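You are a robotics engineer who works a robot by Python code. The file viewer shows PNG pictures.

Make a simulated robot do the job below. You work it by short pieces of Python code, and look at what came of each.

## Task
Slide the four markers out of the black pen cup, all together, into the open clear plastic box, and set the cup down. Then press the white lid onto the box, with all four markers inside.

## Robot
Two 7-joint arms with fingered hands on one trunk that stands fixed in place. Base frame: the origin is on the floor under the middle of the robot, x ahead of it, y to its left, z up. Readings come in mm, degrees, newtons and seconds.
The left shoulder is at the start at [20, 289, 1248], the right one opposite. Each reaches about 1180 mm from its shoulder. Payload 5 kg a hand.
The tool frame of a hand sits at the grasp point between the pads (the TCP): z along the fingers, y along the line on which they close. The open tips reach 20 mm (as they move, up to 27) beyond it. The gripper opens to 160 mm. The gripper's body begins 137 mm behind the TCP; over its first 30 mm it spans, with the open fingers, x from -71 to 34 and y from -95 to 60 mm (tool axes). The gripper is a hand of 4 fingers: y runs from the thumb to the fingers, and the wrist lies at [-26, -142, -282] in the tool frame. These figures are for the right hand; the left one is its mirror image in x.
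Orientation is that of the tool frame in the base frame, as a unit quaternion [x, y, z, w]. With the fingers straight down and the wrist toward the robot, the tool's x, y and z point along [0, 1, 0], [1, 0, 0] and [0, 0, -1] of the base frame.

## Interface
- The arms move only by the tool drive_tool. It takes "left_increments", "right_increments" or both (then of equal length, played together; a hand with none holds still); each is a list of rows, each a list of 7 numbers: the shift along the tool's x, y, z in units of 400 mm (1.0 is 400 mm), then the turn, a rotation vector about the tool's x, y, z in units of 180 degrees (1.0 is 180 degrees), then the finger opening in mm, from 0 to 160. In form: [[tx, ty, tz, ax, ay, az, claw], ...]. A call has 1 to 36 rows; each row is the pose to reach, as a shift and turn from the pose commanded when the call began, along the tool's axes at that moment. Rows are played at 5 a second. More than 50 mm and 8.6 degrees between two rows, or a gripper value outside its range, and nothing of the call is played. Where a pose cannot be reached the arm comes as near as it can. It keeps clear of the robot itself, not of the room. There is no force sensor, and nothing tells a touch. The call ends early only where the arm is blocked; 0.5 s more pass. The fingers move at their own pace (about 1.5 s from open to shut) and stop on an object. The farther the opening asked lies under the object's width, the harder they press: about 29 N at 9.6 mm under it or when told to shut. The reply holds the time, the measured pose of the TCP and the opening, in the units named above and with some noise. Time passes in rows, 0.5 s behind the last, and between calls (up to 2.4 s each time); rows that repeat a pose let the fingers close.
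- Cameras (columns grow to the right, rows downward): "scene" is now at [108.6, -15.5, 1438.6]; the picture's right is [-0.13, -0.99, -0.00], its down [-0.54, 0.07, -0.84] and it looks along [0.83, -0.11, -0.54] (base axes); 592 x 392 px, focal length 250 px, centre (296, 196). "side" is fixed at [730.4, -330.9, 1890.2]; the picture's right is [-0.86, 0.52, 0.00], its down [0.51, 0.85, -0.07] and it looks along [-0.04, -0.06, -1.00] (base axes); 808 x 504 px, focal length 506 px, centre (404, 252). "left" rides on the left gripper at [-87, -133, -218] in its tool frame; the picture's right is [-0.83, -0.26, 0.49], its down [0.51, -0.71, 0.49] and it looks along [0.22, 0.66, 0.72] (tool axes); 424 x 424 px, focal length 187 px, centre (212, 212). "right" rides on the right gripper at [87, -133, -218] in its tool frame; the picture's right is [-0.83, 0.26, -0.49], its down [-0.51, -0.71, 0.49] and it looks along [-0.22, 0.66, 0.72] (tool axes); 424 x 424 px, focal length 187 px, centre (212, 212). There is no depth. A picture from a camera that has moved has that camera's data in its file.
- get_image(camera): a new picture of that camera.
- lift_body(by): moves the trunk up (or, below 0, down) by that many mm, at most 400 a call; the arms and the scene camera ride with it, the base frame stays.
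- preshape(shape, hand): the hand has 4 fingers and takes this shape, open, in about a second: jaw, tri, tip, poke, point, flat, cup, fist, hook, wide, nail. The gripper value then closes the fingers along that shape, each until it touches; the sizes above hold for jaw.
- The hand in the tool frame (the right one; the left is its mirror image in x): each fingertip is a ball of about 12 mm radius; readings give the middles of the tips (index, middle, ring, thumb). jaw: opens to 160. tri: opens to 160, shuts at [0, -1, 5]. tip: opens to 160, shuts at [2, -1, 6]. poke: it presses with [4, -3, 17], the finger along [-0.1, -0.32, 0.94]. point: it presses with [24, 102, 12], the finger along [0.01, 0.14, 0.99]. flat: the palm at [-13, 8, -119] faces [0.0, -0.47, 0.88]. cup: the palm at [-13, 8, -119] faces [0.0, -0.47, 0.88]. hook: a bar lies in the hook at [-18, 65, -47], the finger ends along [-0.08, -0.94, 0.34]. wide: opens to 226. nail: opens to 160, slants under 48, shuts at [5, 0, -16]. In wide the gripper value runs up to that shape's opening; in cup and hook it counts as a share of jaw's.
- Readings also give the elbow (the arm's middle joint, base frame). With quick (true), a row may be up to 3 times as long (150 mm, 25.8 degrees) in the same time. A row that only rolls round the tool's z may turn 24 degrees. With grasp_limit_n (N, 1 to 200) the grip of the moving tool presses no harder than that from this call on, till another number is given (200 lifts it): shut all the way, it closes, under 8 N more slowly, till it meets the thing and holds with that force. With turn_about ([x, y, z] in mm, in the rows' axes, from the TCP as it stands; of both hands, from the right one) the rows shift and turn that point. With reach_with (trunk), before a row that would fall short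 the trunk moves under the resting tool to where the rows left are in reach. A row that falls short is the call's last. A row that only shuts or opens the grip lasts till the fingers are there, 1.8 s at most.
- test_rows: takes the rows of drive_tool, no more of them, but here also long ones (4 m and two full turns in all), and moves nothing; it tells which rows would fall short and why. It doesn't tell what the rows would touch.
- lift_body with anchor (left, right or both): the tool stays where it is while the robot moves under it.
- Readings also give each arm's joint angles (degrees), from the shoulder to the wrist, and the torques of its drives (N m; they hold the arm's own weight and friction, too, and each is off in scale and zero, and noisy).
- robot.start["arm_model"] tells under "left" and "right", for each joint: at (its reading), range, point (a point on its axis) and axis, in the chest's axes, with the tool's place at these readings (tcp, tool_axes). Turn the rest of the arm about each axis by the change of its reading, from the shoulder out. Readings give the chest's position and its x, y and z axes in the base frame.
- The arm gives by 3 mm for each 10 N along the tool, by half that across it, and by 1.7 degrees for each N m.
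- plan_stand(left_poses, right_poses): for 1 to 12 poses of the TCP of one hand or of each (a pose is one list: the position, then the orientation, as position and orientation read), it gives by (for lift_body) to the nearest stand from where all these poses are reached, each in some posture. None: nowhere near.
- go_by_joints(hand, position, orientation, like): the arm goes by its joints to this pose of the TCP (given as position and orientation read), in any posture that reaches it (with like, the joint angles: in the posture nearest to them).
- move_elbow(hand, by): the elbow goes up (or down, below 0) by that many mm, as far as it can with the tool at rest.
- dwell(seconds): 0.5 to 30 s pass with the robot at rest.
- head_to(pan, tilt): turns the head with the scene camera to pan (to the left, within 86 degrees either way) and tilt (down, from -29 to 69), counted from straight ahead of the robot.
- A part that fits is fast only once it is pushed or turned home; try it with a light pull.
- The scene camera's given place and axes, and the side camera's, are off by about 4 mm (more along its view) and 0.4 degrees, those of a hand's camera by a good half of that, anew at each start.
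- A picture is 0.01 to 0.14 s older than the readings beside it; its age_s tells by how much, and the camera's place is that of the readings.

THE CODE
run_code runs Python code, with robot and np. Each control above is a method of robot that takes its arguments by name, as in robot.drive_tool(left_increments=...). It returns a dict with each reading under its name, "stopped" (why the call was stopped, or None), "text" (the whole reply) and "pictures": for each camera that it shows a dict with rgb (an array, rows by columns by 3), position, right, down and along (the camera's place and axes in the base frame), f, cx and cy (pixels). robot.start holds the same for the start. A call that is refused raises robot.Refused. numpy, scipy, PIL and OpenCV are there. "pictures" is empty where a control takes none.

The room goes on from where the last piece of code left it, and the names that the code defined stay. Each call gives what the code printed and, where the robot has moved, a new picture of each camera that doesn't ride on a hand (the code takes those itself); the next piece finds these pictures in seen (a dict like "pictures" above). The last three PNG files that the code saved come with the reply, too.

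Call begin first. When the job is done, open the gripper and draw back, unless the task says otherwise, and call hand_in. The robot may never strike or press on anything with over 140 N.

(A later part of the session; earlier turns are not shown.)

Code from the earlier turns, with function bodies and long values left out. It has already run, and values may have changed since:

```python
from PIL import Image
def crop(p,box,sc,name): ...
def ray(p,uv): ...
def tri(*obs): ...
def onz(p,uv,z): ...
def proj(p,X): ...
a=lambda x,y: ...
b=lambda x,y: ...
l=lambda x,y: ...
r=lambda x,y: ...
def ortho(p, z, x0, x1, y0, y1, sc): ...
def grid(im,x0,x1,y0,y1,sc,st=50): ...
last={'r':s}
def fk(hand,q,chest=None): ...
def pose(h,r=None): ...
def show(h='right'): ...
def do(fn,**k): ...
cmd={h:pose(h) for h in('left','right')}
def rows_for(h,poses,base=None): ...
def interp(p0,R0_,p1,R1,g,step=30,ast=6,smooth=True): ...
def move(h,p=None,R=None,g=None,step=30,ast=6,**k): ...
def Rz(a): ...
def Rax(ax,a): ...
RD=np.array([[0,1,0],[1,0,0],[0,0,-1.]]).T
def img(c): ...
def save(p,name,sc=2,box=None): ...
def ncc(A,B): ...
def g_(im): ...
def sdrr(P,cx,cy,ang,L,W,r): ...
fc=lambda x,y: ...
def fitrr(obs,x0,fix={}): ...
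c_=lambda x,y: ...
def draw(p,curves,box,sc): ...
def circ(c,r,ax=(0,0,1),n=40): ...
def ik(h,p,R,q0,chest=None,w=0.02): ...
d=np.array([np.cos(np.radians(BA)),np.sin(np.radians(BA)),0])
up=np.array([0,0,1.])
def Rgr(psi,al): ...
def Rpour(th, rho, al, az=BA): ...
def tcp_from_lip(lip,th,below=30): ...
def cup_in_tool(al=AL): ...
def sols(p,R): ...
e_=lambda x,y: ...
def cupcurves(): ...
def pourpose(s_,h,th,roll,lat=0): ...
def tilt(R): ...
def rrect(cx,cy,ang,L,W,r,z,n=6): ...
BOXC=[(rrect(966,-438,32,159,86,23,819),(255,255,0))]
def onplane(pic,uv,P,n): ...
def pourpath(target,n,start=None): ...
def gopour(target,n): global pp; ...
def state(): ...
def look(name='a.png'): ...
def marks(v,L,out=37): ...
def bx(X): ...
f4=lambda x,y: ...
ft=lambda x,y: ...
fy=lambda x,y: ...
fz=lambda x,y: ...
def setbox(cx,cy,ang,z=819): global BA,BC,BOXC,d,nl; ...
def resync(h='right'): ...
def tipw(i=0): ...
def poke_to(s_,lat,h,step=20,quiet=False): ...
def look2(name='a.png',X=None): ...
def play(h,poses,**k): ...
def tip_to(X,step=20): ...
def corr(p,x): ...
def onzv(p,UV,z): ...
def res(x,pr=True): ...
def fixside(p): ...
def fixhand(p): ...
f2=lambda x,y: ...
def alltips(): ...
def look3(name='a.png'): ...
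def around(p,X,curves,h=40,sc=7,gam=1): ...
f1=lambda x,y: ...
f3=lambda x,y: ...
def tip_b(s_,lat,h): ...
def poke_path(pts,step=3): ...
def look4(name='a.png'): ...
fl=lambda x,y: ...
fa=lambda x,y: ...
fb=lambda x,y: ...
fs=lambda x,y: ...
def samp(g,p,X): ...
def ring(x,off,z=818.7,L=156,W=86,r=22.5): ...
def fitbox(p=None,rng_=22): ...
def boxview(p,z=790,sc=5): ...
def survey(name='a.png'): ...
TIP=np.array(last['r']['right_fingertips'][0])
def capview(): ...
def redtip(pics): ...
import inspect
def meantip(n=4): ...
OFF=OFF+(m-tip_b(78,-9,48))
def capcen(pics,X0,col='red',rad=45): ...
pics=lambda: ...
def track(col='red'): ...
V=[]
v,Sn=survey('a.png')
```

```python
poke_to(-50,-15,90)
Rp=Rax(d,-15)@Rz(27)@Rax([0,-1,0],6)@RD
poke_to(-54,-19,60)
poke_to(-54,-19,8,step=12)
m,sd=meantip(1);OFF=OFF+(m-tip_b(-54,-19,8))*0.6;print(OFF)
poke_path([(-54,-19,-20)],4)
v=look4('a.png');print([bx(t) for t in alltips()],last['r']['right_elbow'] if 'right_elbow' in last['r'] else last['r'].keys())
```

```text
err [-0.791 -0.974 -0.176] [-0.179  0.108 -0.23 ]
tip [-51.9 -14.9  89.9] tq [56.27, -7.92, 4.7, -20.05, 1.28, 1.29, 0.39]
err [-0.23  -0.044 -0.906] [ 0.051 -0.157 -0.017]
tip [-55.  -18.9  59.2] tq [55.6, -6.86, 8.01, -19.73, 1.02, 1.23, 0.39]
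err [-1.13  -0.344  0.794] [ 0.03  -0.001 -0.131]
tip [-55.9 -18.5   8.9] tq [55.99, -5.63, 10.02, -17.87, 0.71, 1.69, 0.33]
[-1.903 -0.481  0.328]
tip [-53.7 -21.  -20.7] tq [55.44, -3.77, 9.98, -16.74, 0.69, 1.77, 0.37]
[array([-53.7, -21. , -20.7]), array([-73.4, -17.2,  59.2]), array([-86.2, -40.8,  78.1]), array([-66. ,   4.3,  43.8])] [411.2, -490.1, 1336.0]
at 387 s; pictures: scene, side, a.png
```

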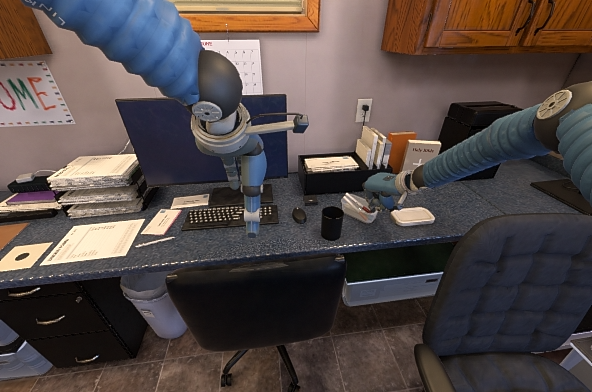

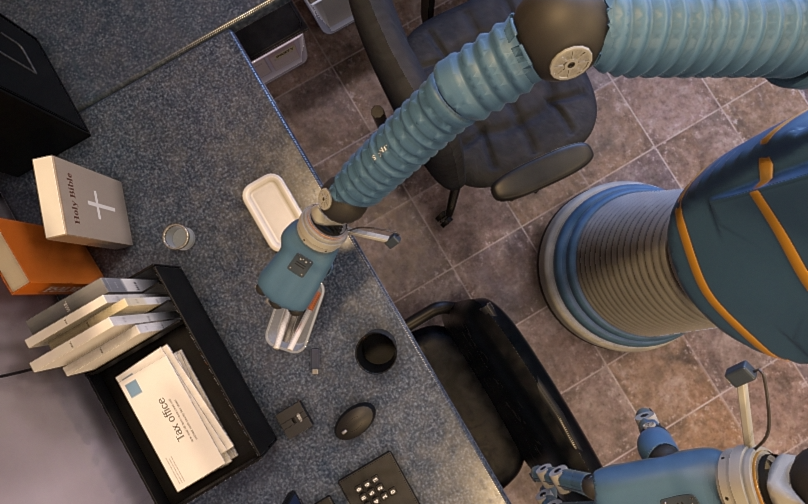

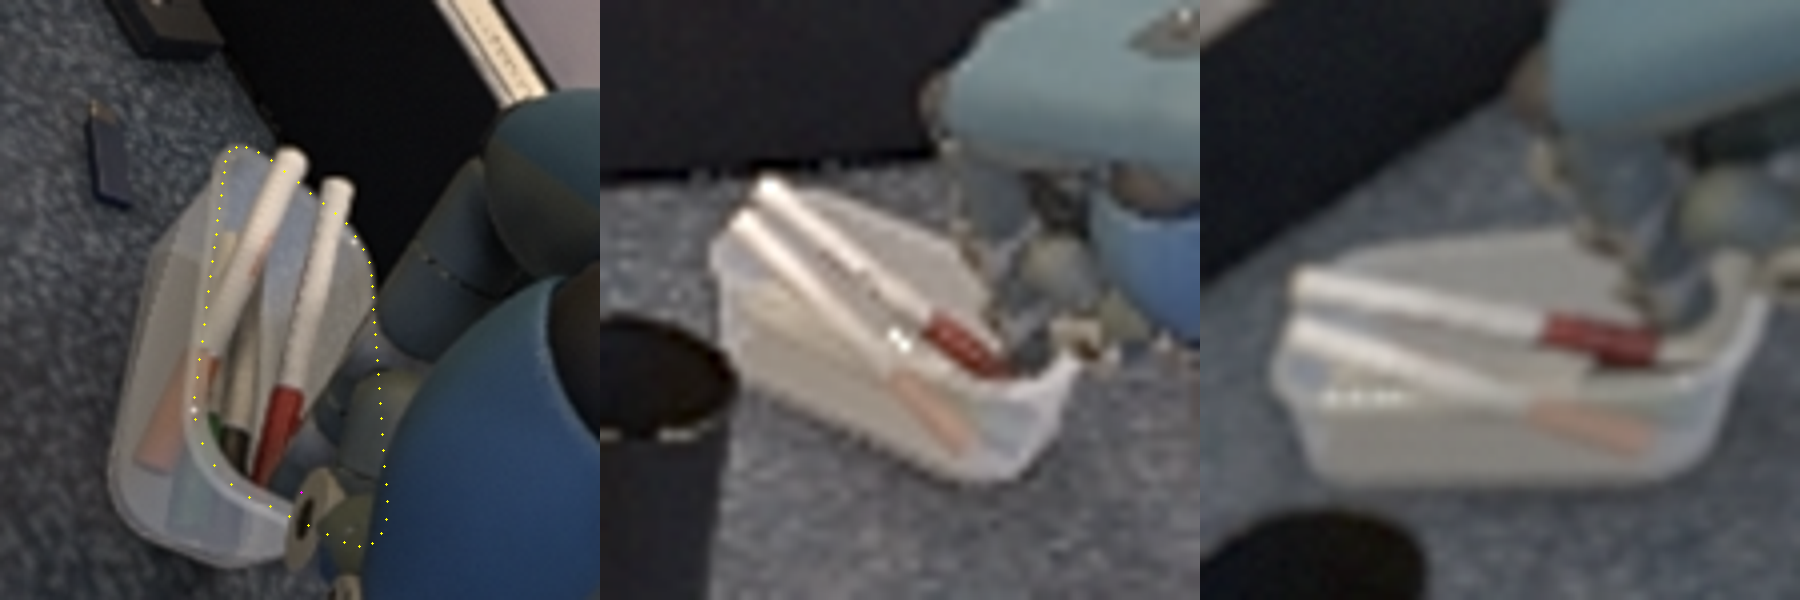

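```python
poke_path([(-54,-20,-29)],3)
v1=fixhand(img('right'))
poke_path([(-40,-20,-29)],2)
v=look4('a.png')
Image.fromarray(np.hstack([around(p_,tip_b(0,0,-20),BOXC,75,5,.8) for p_ in (v1,v)])).save('b.png')
```

```text
tip [-54.3 -22.6 -27.5] tq [51.16, -5.11, 8.48, -15.56, 0.43, 1.44, 0.36]
tip [-41.3 -22.8 -27.3] tq [50.57, -5.46, 7.79, -14.97, 0.48, 1.64, 0.29]
at 391 s; pictures: scene, side, a.png, b.png
```

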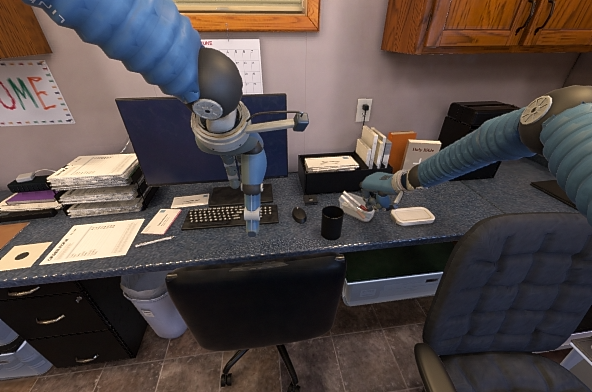

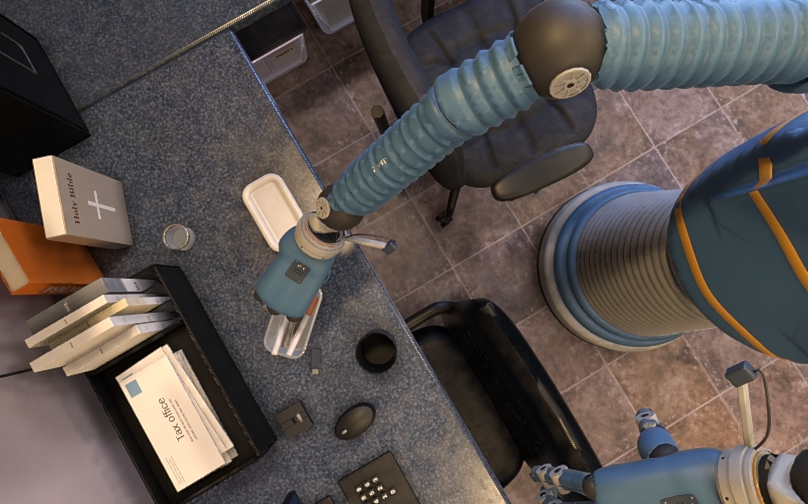

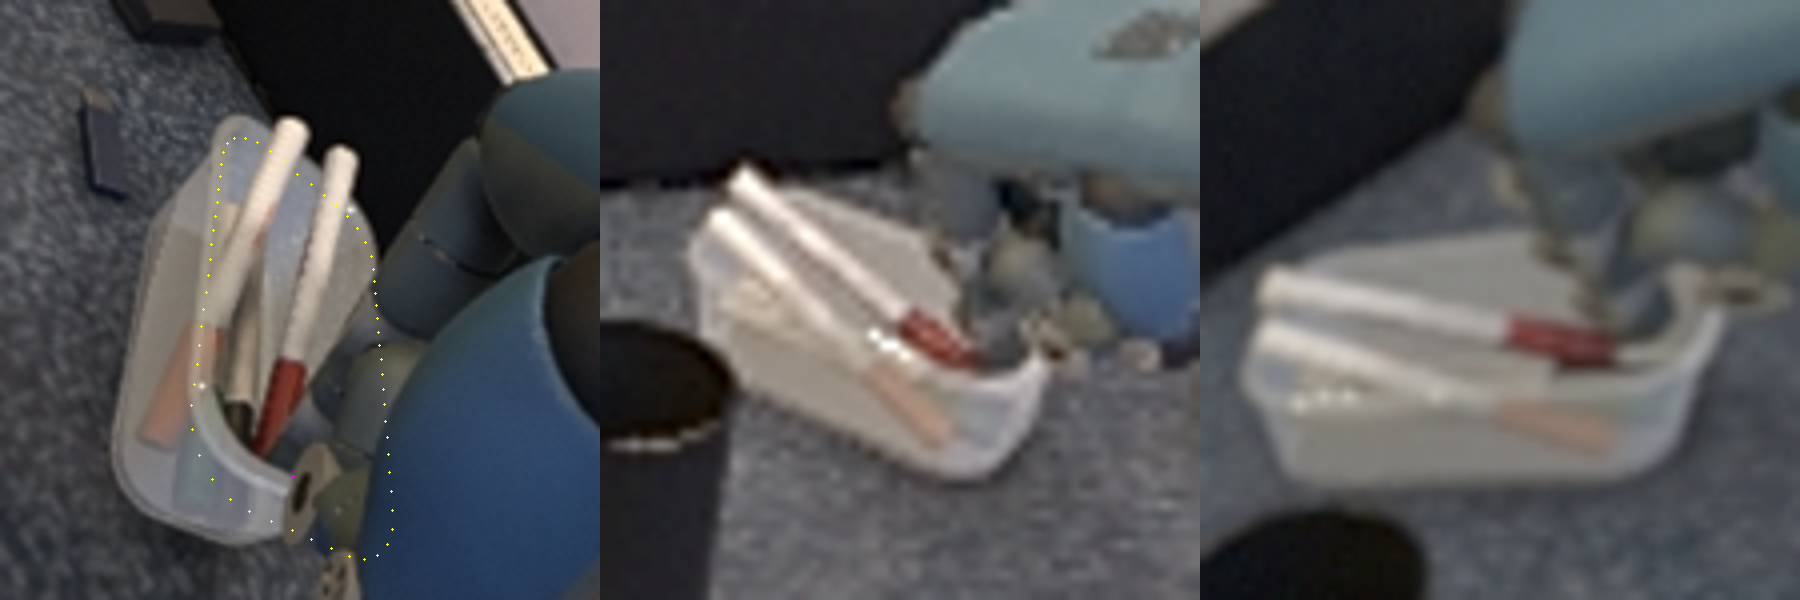

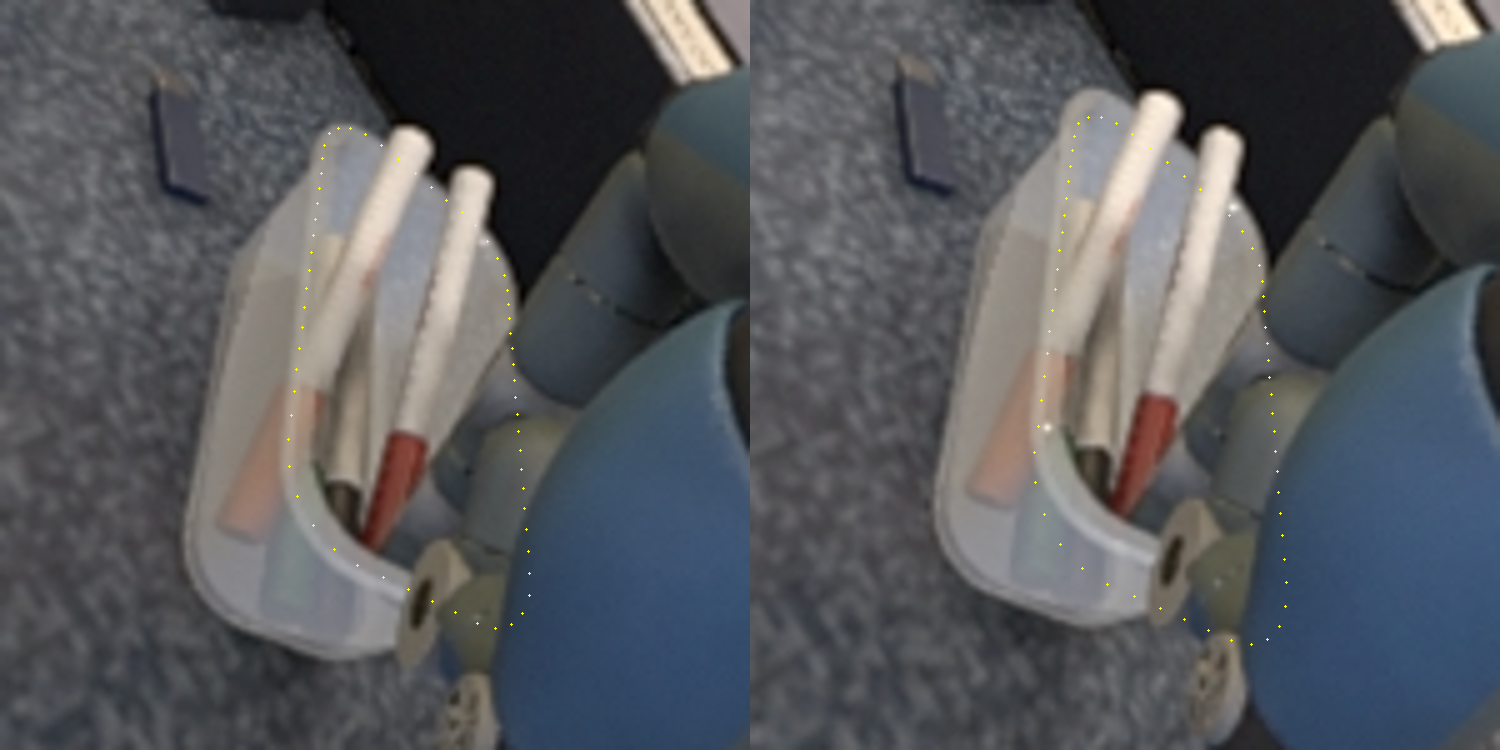

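```python
poke_path([(-58,-21,-29)],2)
poke_path([(-56,-19,-15),(-52,-18,20)],4)
poke_to(-50,-15,90)
Rp=Rz(15)@Rax([0,-1,0],12)@RD
v,Sn=survey('a.png')
```

```text
tip [-57.8 -23.2 -30.1] tq [52.91, -4.4, 9.13, -15.43, 0.49, 1.84, 0.38]
tip [-49.6 -18.4  20.6] tq [56.09, -6.87, 9.1, -17.59, 0.89, 1.54, 0.33]
err [ 1.032 -0.794 -0.851] [ 0.051 -0.157 -0.017]
tip [-48.  -16.7  90.2] tq [54.51, -7.83, 6.65, -19.33, 1.07, 1.19, 0.41]
err [ 1.1  0.  -1.6] [ 0.044 -0.123  0.293]
box [ 949.394 -413.166   36.555] score 64.0 from start 30.8
at 400 s; pictures: scene, side, a.png
```

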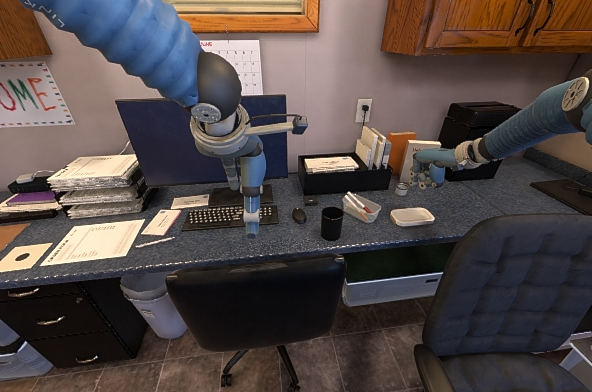

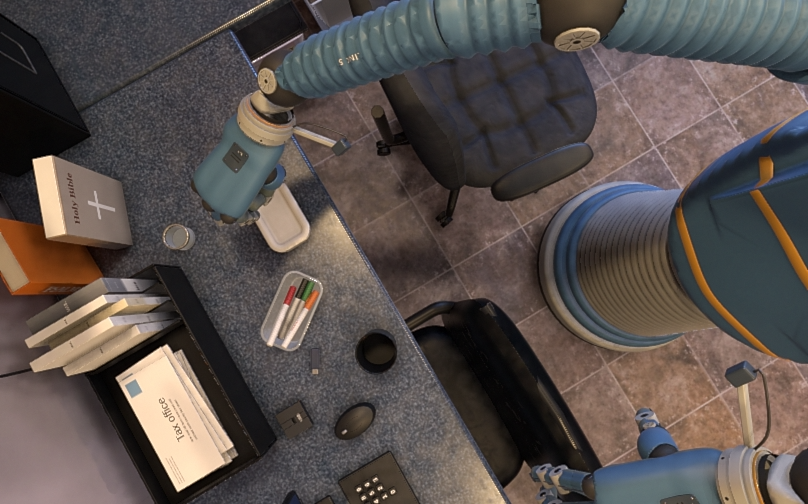

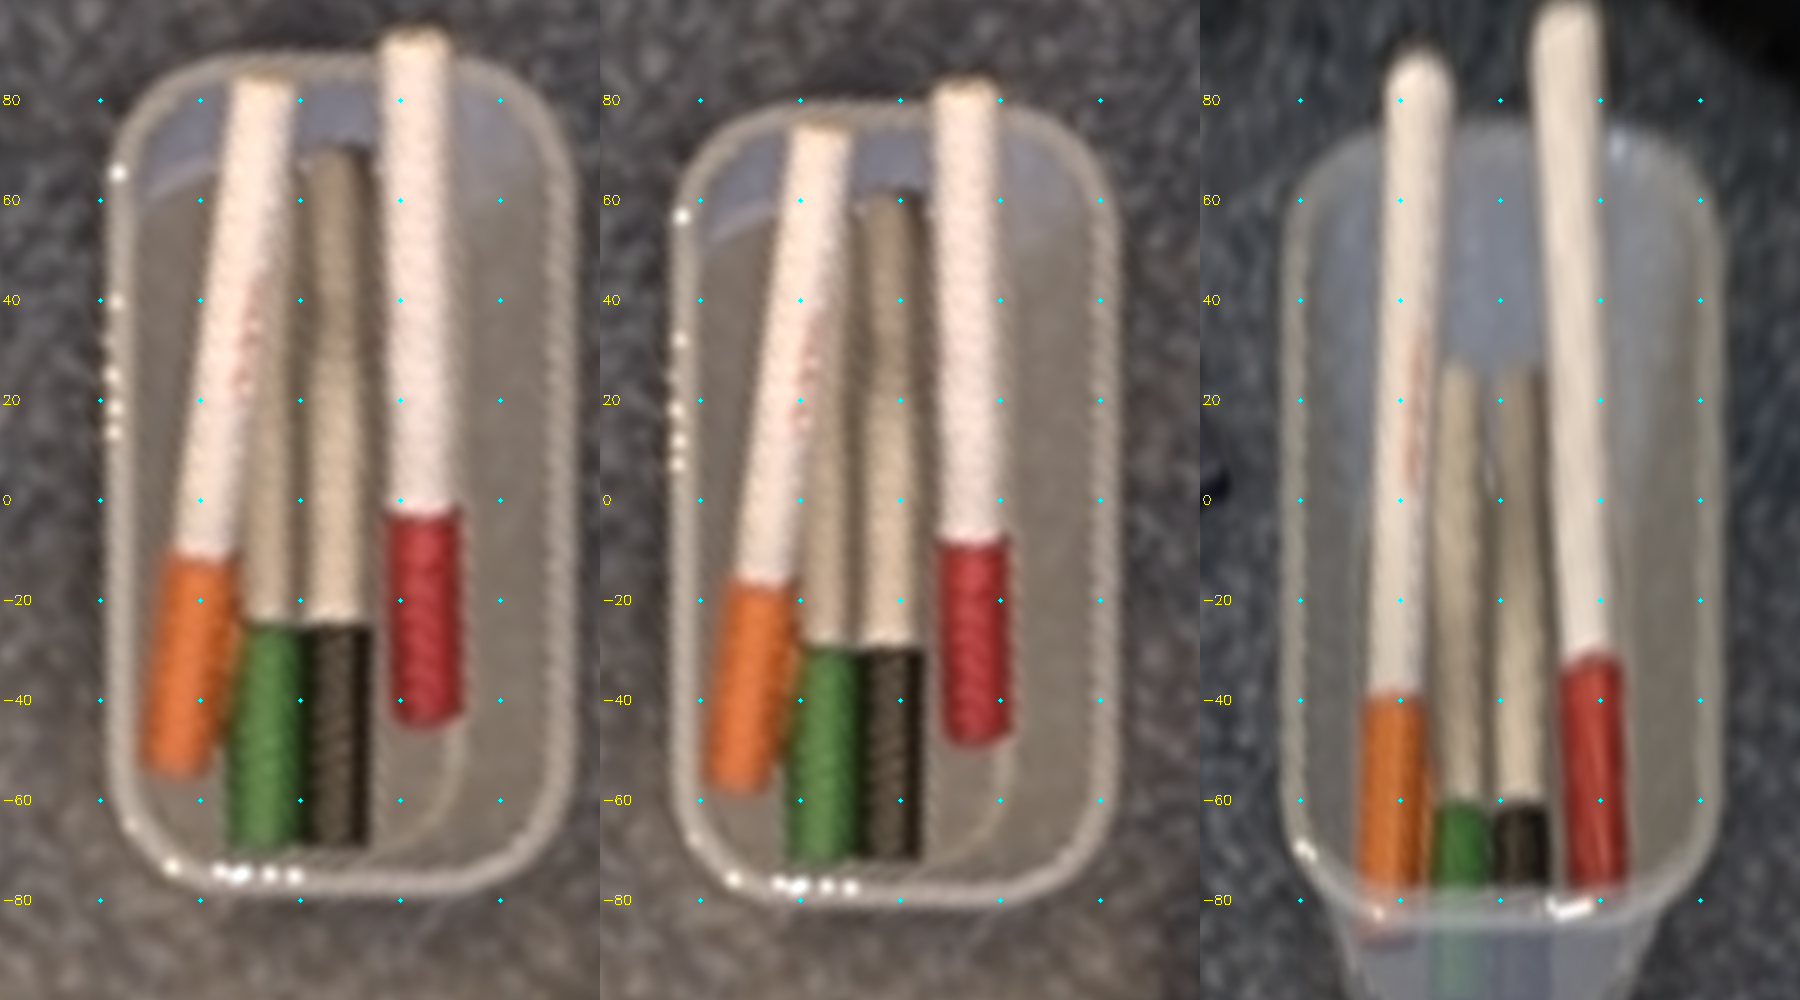

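```python
move('right',[880,-470,1000],Rz(25)@Rax([0,-1,0],12)@RD)
def tipsT(): return np.array(last['r']['right_fingertips']) if 'right_fingertips' in last['r'] else None
print([k for k in last['r'].keys()])
do('preshape',shape='jaw',hand='right');print(tipsT())
do('preshape',shape='tip',hand='right');print(tipsT())
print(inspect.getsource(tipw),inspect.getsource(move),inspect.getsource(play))
```

```text
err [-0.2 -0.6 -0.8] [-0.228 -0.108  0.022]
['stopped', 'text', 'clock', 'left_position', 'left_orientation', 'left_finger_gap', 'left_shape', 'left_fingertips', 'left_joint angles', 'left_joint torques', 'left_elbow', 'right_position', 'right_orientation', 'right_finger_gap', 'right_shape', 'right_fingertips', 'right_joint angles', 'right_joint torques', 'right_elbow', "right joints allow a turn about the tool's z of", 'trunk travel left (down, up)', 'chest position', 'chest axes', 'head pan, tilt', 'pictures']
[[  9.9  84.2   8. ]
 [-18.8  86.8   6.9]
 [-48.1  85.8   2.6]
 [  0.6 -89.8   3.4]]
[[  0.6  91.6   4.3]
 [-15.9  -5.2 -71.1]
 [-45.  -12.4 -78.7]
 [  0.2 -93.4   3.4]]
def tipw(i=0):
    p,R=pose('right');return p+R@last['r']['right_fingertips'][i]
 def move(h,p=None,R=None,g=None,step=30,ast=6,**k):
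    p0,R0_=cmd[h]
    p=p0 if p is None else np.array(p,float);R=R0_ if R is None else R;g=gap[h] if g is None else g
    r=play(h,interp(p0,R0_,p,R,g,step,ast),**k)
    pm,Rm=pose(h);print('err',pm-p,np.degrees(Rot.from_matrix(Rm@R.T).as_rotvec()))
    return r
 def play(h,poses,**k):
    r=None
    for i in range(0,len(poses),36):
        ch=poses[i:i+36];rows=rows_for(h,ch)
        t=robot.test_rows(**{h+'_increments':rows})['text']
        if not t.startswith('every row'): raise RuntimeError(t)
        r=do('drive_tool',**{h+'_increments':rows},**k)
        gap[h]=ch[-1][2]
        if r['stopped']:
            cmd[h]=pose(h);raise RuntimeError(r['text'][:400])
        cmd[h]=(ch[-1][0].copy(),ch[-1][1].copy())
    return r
at 404 s; pictures: scene, side
```

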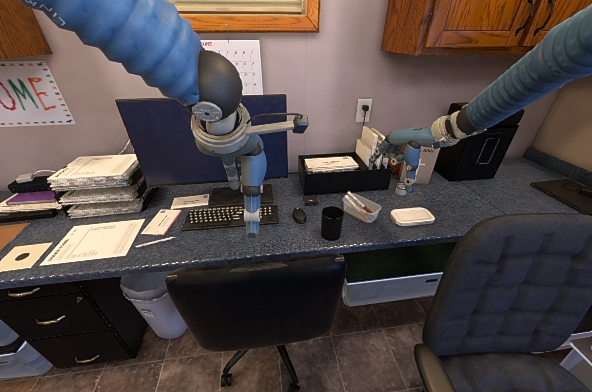

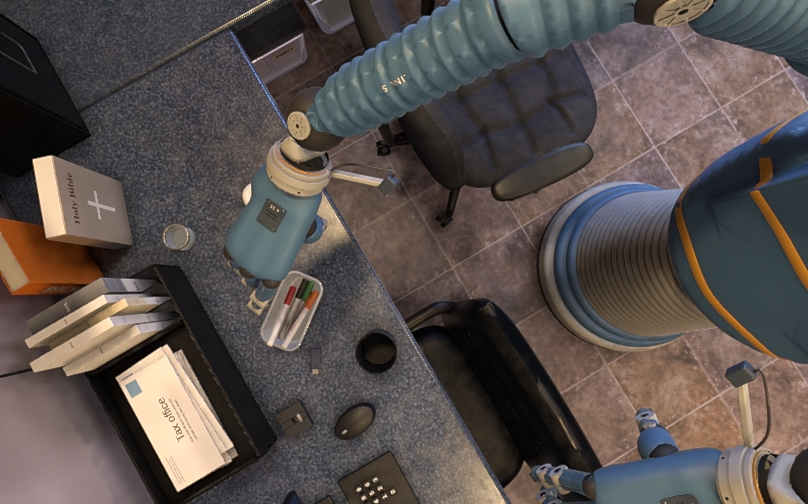

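```python
ims=[]
for g in [125,100,75]:
    move('right',g=g);print(g,last['r']['right_finger_gap'],tipsT()[[0,3]].tolist())
    p,R=pose('right');Ln=img('left');Cn=img('scene');vv=fixhand(img('right'))
    cv=[(alltips(),(255,0,255))]
    ims.append(np.hstack([around(Ln,p-R[:,2]*40,cv,50,5,.7),around(Cn,p-R[:,2]*40,cv,50,5,.7),around(vv,p-R[:,2]*20,cv,125,2,.8)]))
Image.fromarray(np.vstack(ims)).save('a.png')
```

```text
err [-1.5  0.1 -0.3] [-0.132 -0.169  0.029]
125 127.5 [[-0.2, 73.3, 7.0], [0.3, -74.4, 5.3]]
err [-1.4  0.1 -0.3] [-0.132 -0.169  0.029]
100 99.3 [[0.3, 62.3, 6.6], [-0.7, -64.1, 5.0]]
err [-1.4  0.1 -0.3] [-0.132 -0.169  0.029]
75 71.2 [[0.7, 48.5, 5.0], [-0.3, -51.1, 5.3]]
at 409 s; pictures: scene, side, a.png
```

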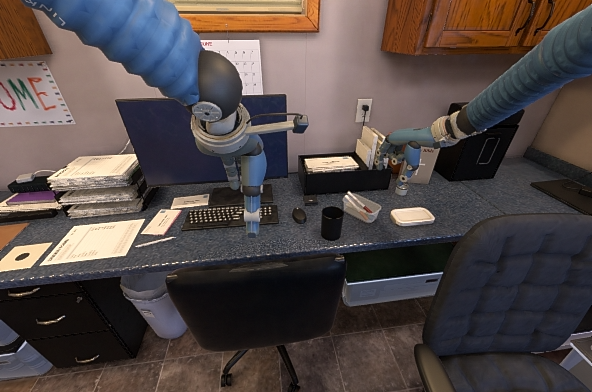

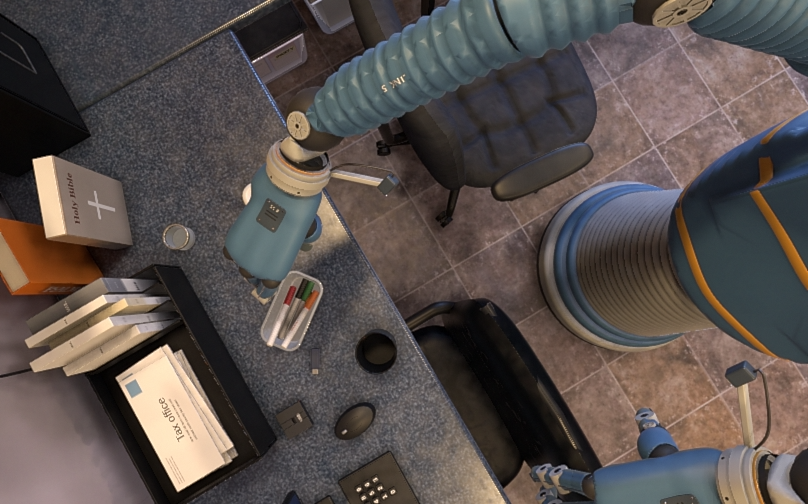

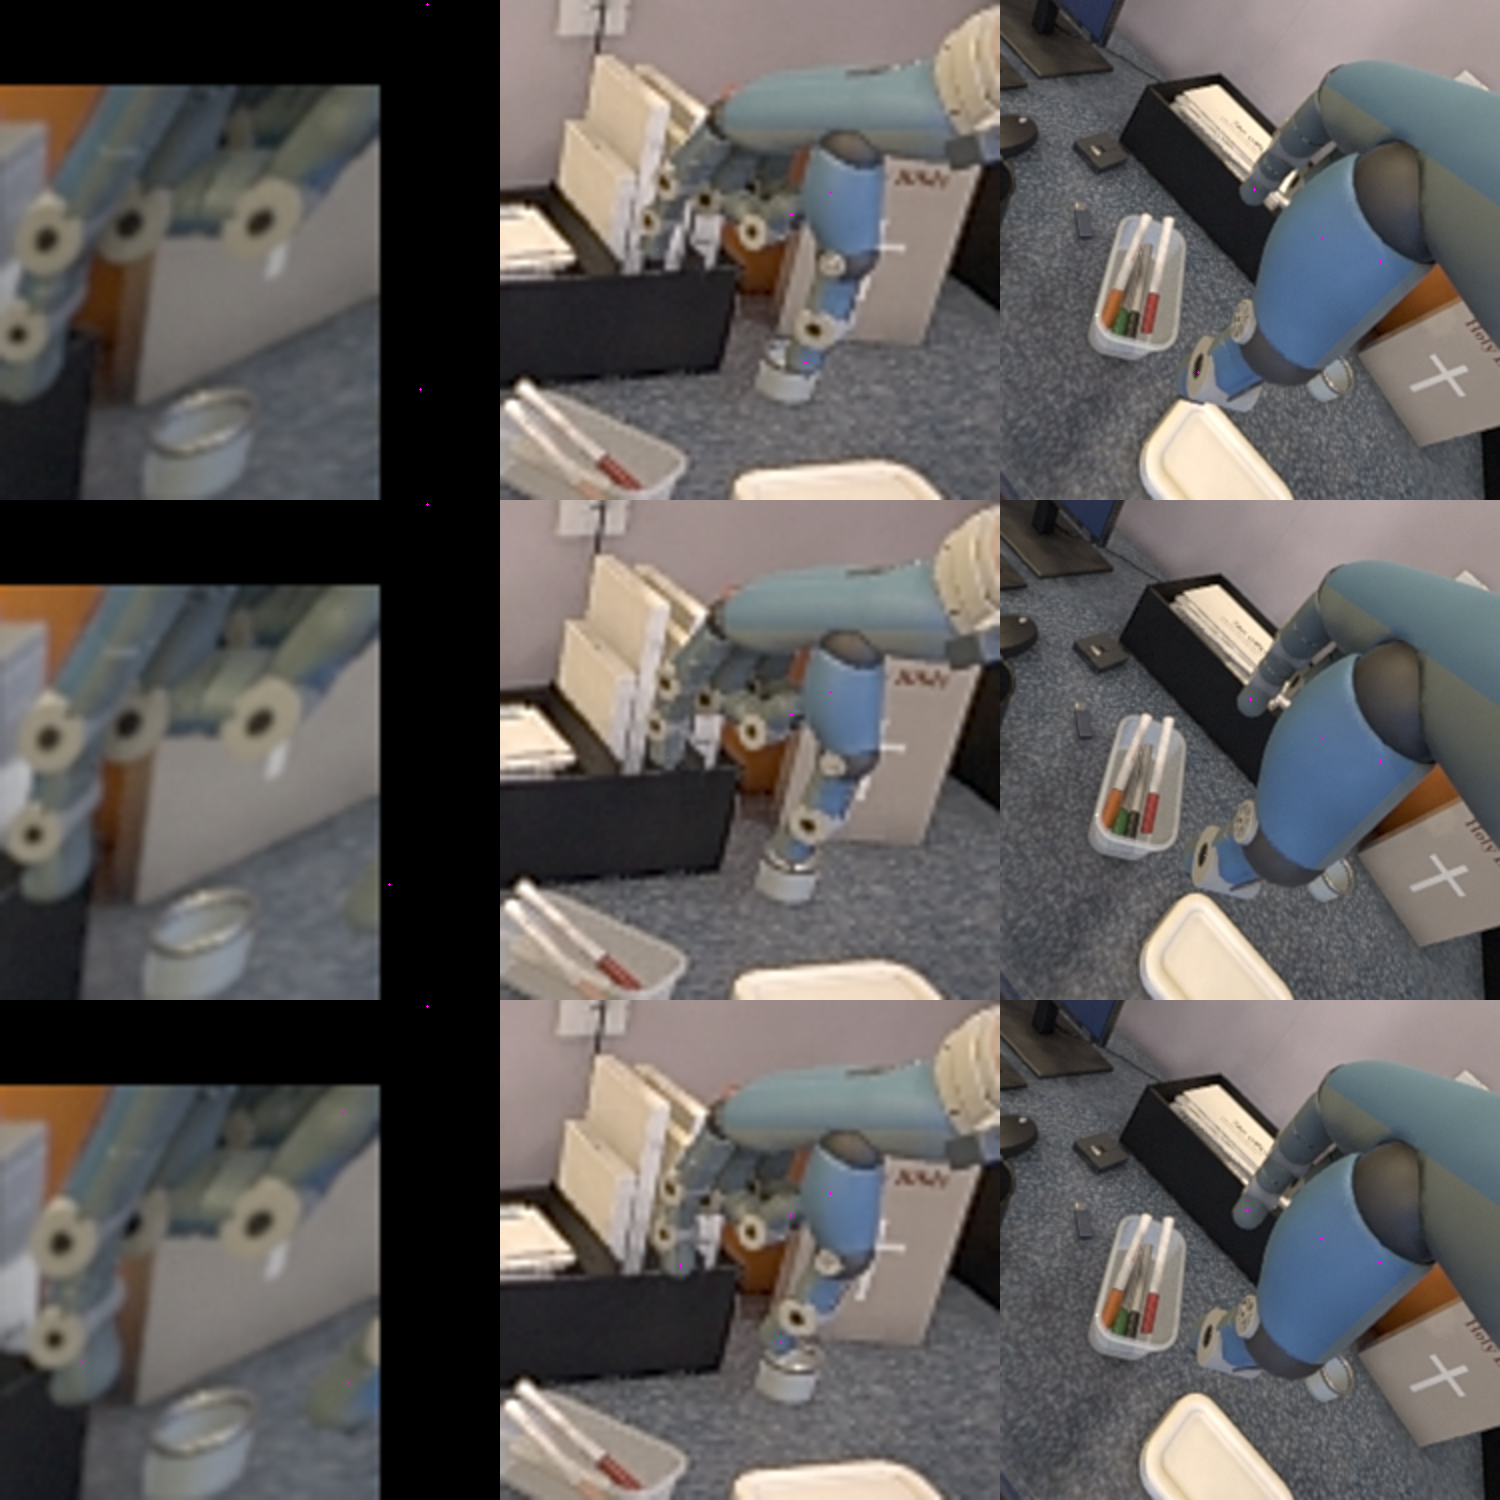

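```python
move('right',g=160)
do('preshape',shape='jaw',hand='right');do('preshape',shape='poke',hand='right');do('dwell',seconds=1);print(tipsT())
Rp=Rz(24)@Rax([0,-1,0],8)@RD
poke_to(-35,25,70)
poke_to(-35,25,5,step=12)
m,sd=meantip(1);OFF=OFF+(m-tip_b(-35,25,5))*0.7;print(OFF)
def tq(n=3):
    out=[]
    for i in range(n):
        out.append(do('dwell',seconds=0.5)['right_joint torques'])
    return np.mean(out,0)
poke_path([(-35,25,-11)],3);t0=tq();print(t0)
v=look4('a.png')
```

```text
err [-1.5  0.1 -0.3] [-0.132 -0.169  0.029]
[[  8.4 -21.5  -5. ]
 [-16.2  -6.2 -73. ]
 [-44.5 -11.3 -86.7]
 [ 30.8  20.8 -59.2]]
err [-1.469 -0.435 -1.634] [ 0.12 -0.11  0.41]
tip [-58.5  34.1  75.1] tq [57.54, -5.62, 3.46, -19.85, 1.94, 0.69, 0.31]
err [ 0.431  0.065 -1.734] [-0.135 -0.082  0.394]
tip [-56.6  33.4  10.1] tq [55.94, -4.25, 3.33, -17.42, 1.55, 1.06, 0.36]
[-16.021  -4.749   3.069]
tip [-49.9  29.3  -4.9] tq [59.38, -3.11, 3.36, -19.93, 1.85, 0.85, 0.31]
[ 59.07   -3.277   2.677 -20.213   1.84    0.92    0.303]
at 427 s; pictures: scene, side, a.png
```

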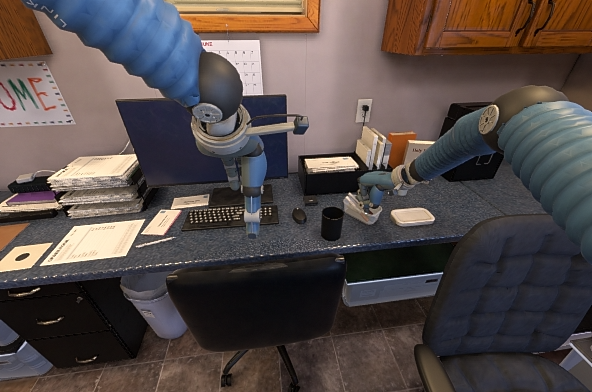

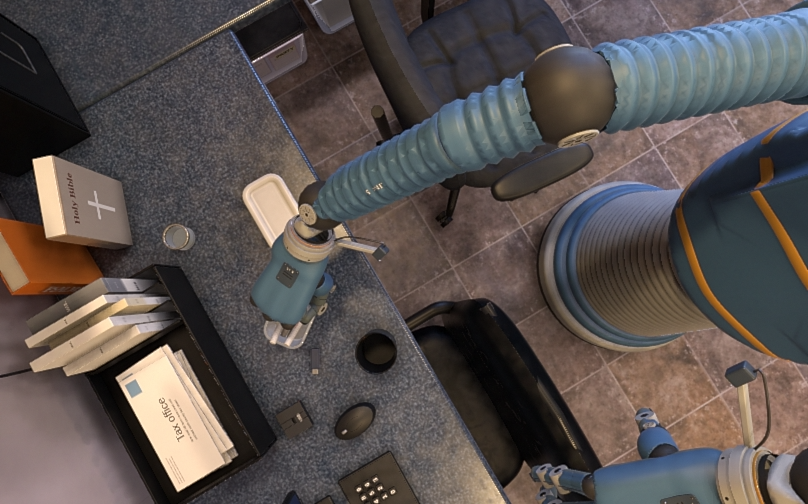

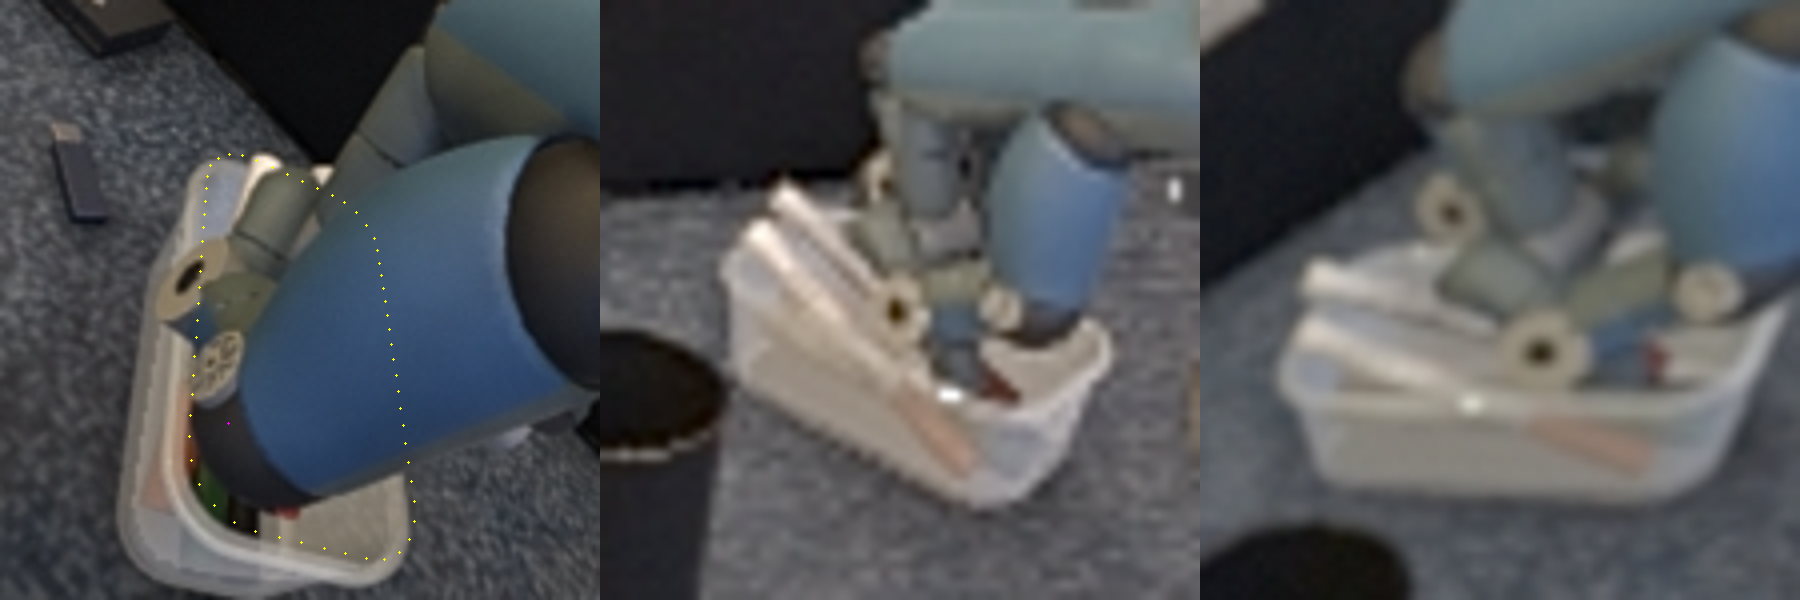

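```python
p0=cmd['right'][0].copy()
move('right',p0+up*25,step=5);move('right',p0+up*140,step=25)
OFF=np.array([-1.2,-0.3,0.0])
do('preshape',shape='jaw',hand='right');do('dwell',seconds=1.5);print(tipsT())
do('preshape',shape='poke',hand='right');do('dwell',seconds=1);print(tipsT())
```

```text
err [-0.987 -1.603 -1.293] [-0.039 -0.144  0.399]
err [ 0.313 -0.703 -2.793] [-0.034 -0.137  0.303]
[[ 11.4  90.5   5.5]
 [-19.8  91.8   5.8]
 [-47.9  93.6   0.4]
 [  0.4 -93.    2.9]]
[[  7.    0.4   5.5]
 [-16.5  -4.8 -72.6]
 [-45.2 -11.6 -86. ]
 [ 11.2  -5.8 -64.2]]
at 436 s; pictures: scene, side
```

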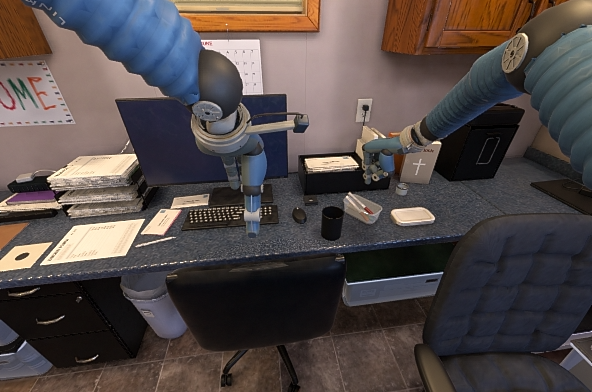

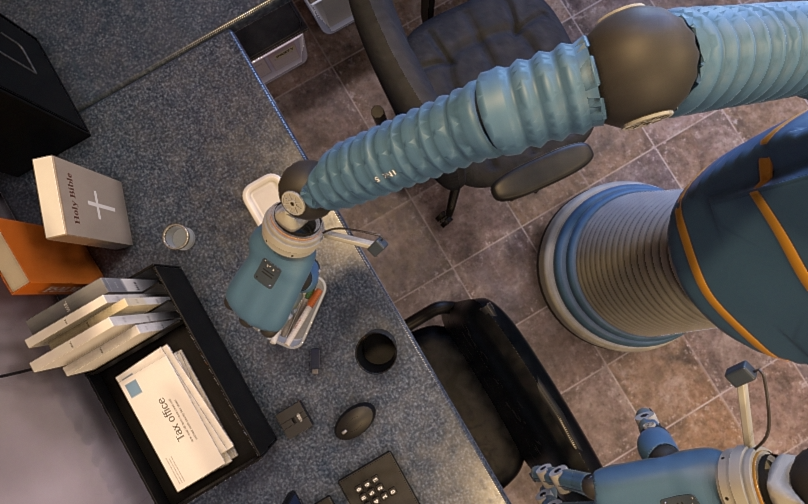

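```python
print(TIP);TIP=tipsT()[0].copy()
Rp=Rz(15)@Rax([0,-1,0],12)@RD
v,Sn=survey('a.png')
```

```text
[5.1 2.  6.2]
err [ 0.8  0.9 -1. ] [ 0.264 -0.005  0.388]
box [ 940.954 -413.978   36.13 ] score 64.8 from start 35.3
at 439 s; pictures: scene, side, a.png
```

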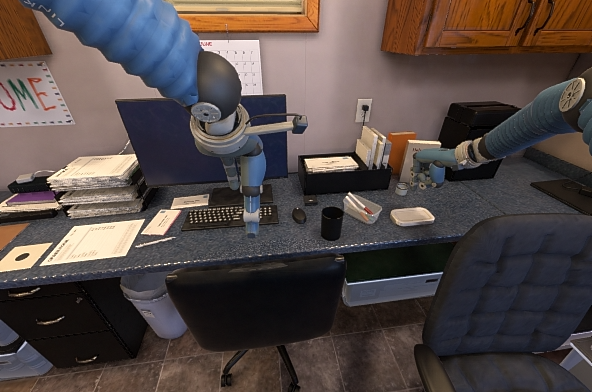

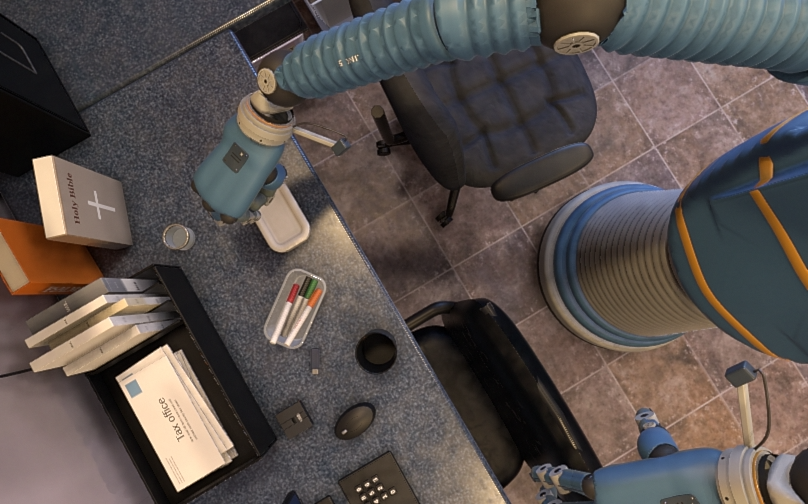

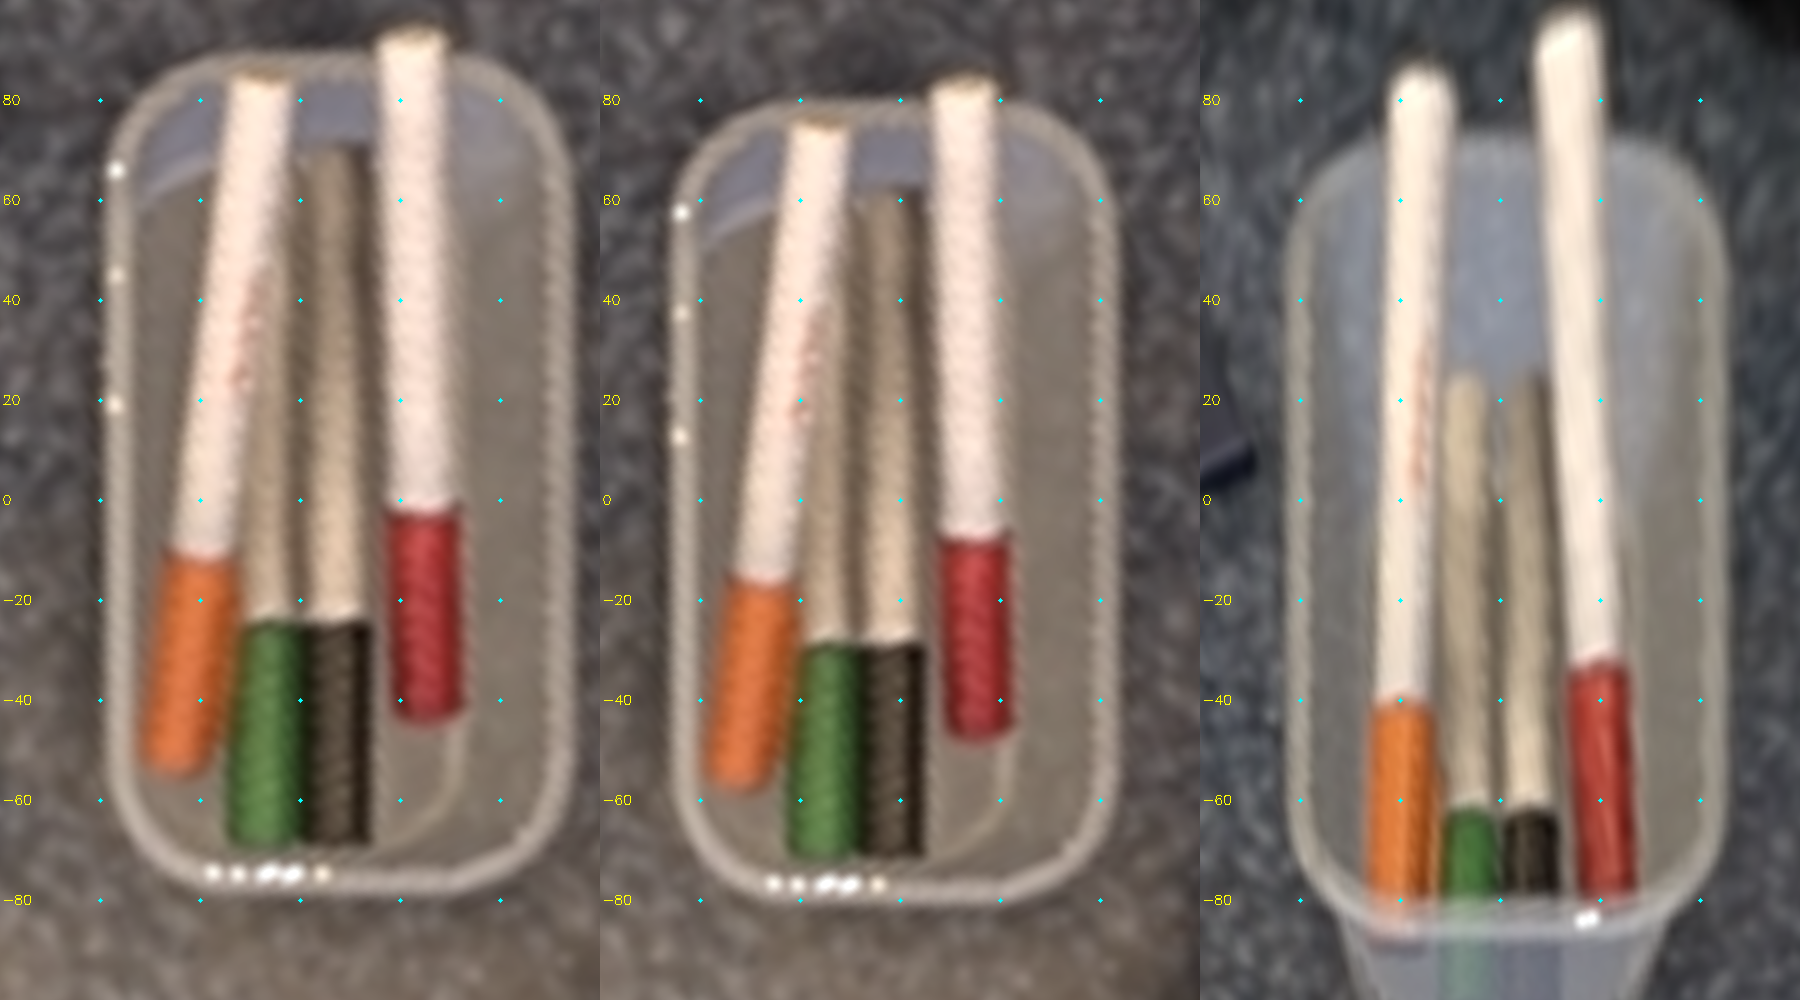

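```python
Rp=Rz(20)@Rax([0,-1,0],8)@RD
poke_to(-36,23,70)
poke_to(-36,23,18,step=12)
m,sd=meantip(1);e=m-tip_b(-36,23,18);assert np.linalg.norm(e)<5,e;OFF=OFF+e*0.7;print(OFF)
poke_path([(-36,23,-8)],3);t0=tq(2);print(t0)
def feel(s_,lat,hs,t0,thr=1.6):
    for h_ in hs:
        poke_path([(s_,lat,h_)],3);t=tq(2);dt=t-t0;f=(-dt[0]+2*dt[3])/2
        print('   h',h_,'dt',np.round(dt,2),'f',round(f,2),'tipT',tipsT()[0])
        if f>thr:return h_
hc=feel(-36,23,np.arange(-11,-24,-1.5),t0)
v=look4('a.png')
```

```text
err [ 0.082 -0.198 -1.591] [ 0.016 -0.151  0.004]
tip [-35.7  20.4  68.6] tq [56.71, -6.23, 2.99, -20.11, 1.66, 0.75, 0.2]
err [ 0.482 -0.498 -2.491] [ 0.175 -0.123  0.015]
tip [-35.5  19.9  15.7] tq [57.35, -5.16, 4.72, -18.45, 1.48, 1.07, 0.24]
[ 0.338 -1.583 -1.755]
tip [-35.9  20.5  -5.3] tq [56.32, -5.54, 5.17, -19.52, 1.31, 1.35, 0.35]
[ 57.05   -4.57    4.97  -18.545   1.325   1.4     0.205]
tip [-35.4  22.4 -10.2] tq [56.81, -4.61, 4.86, -18.73, 1.41, 1.22, 0.27]
   h -11.0 dt [ 0.05 -0.2  -0.16 -0.34 -0.04 -0.04  0.09] f -0.36 tipT [4.9 0.2 5.3]
tip [-35.3  21.4 -11.4] tq [57.0, -4.86, 5.55, -18.82, 1.42, 1.27, 0.2]
   h -12.5 dt [-0.28 -0.2   0.22 -0.38 -0.02 -0.07  0.05] f -0.23 tipT [4.9 0.2 5.3]
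tip [-36.4  22.9 -13.5] tq [57.27, -4.32, 5.43, -19.47, 1.42, 1.3, 0.22]
   h -14.0 dt [ 0.09 -0.05 -0.08 -0.11  0.01 -0.05  0.01] f -0.16 tipT [4.9 0.2 5.3]
tip [-34.6  21.2 -14.9] tq [56.09, -3.64, 6.27, -19.06, 1.36, 1.29, 0.2]
   h -15.5 dt [-0.17  0.2   0.5  -0.04 -0.06 -0.04  0.09] f 0.04 tipT [4.9 0.2 5.3]
tip [-37.1  22.2 -14. ] tq [55.97, -5.07, 5.07, -18.94, 1.25, 1.4, 0.25]
   h -17.0 dt [-2.38 -0.16  0.44  0.53 -0.04 -0.08 -0.05] f 1.71 tipT [5.1 1.9 5.2]
at 456 s; pictures: scene, side, a.png
```

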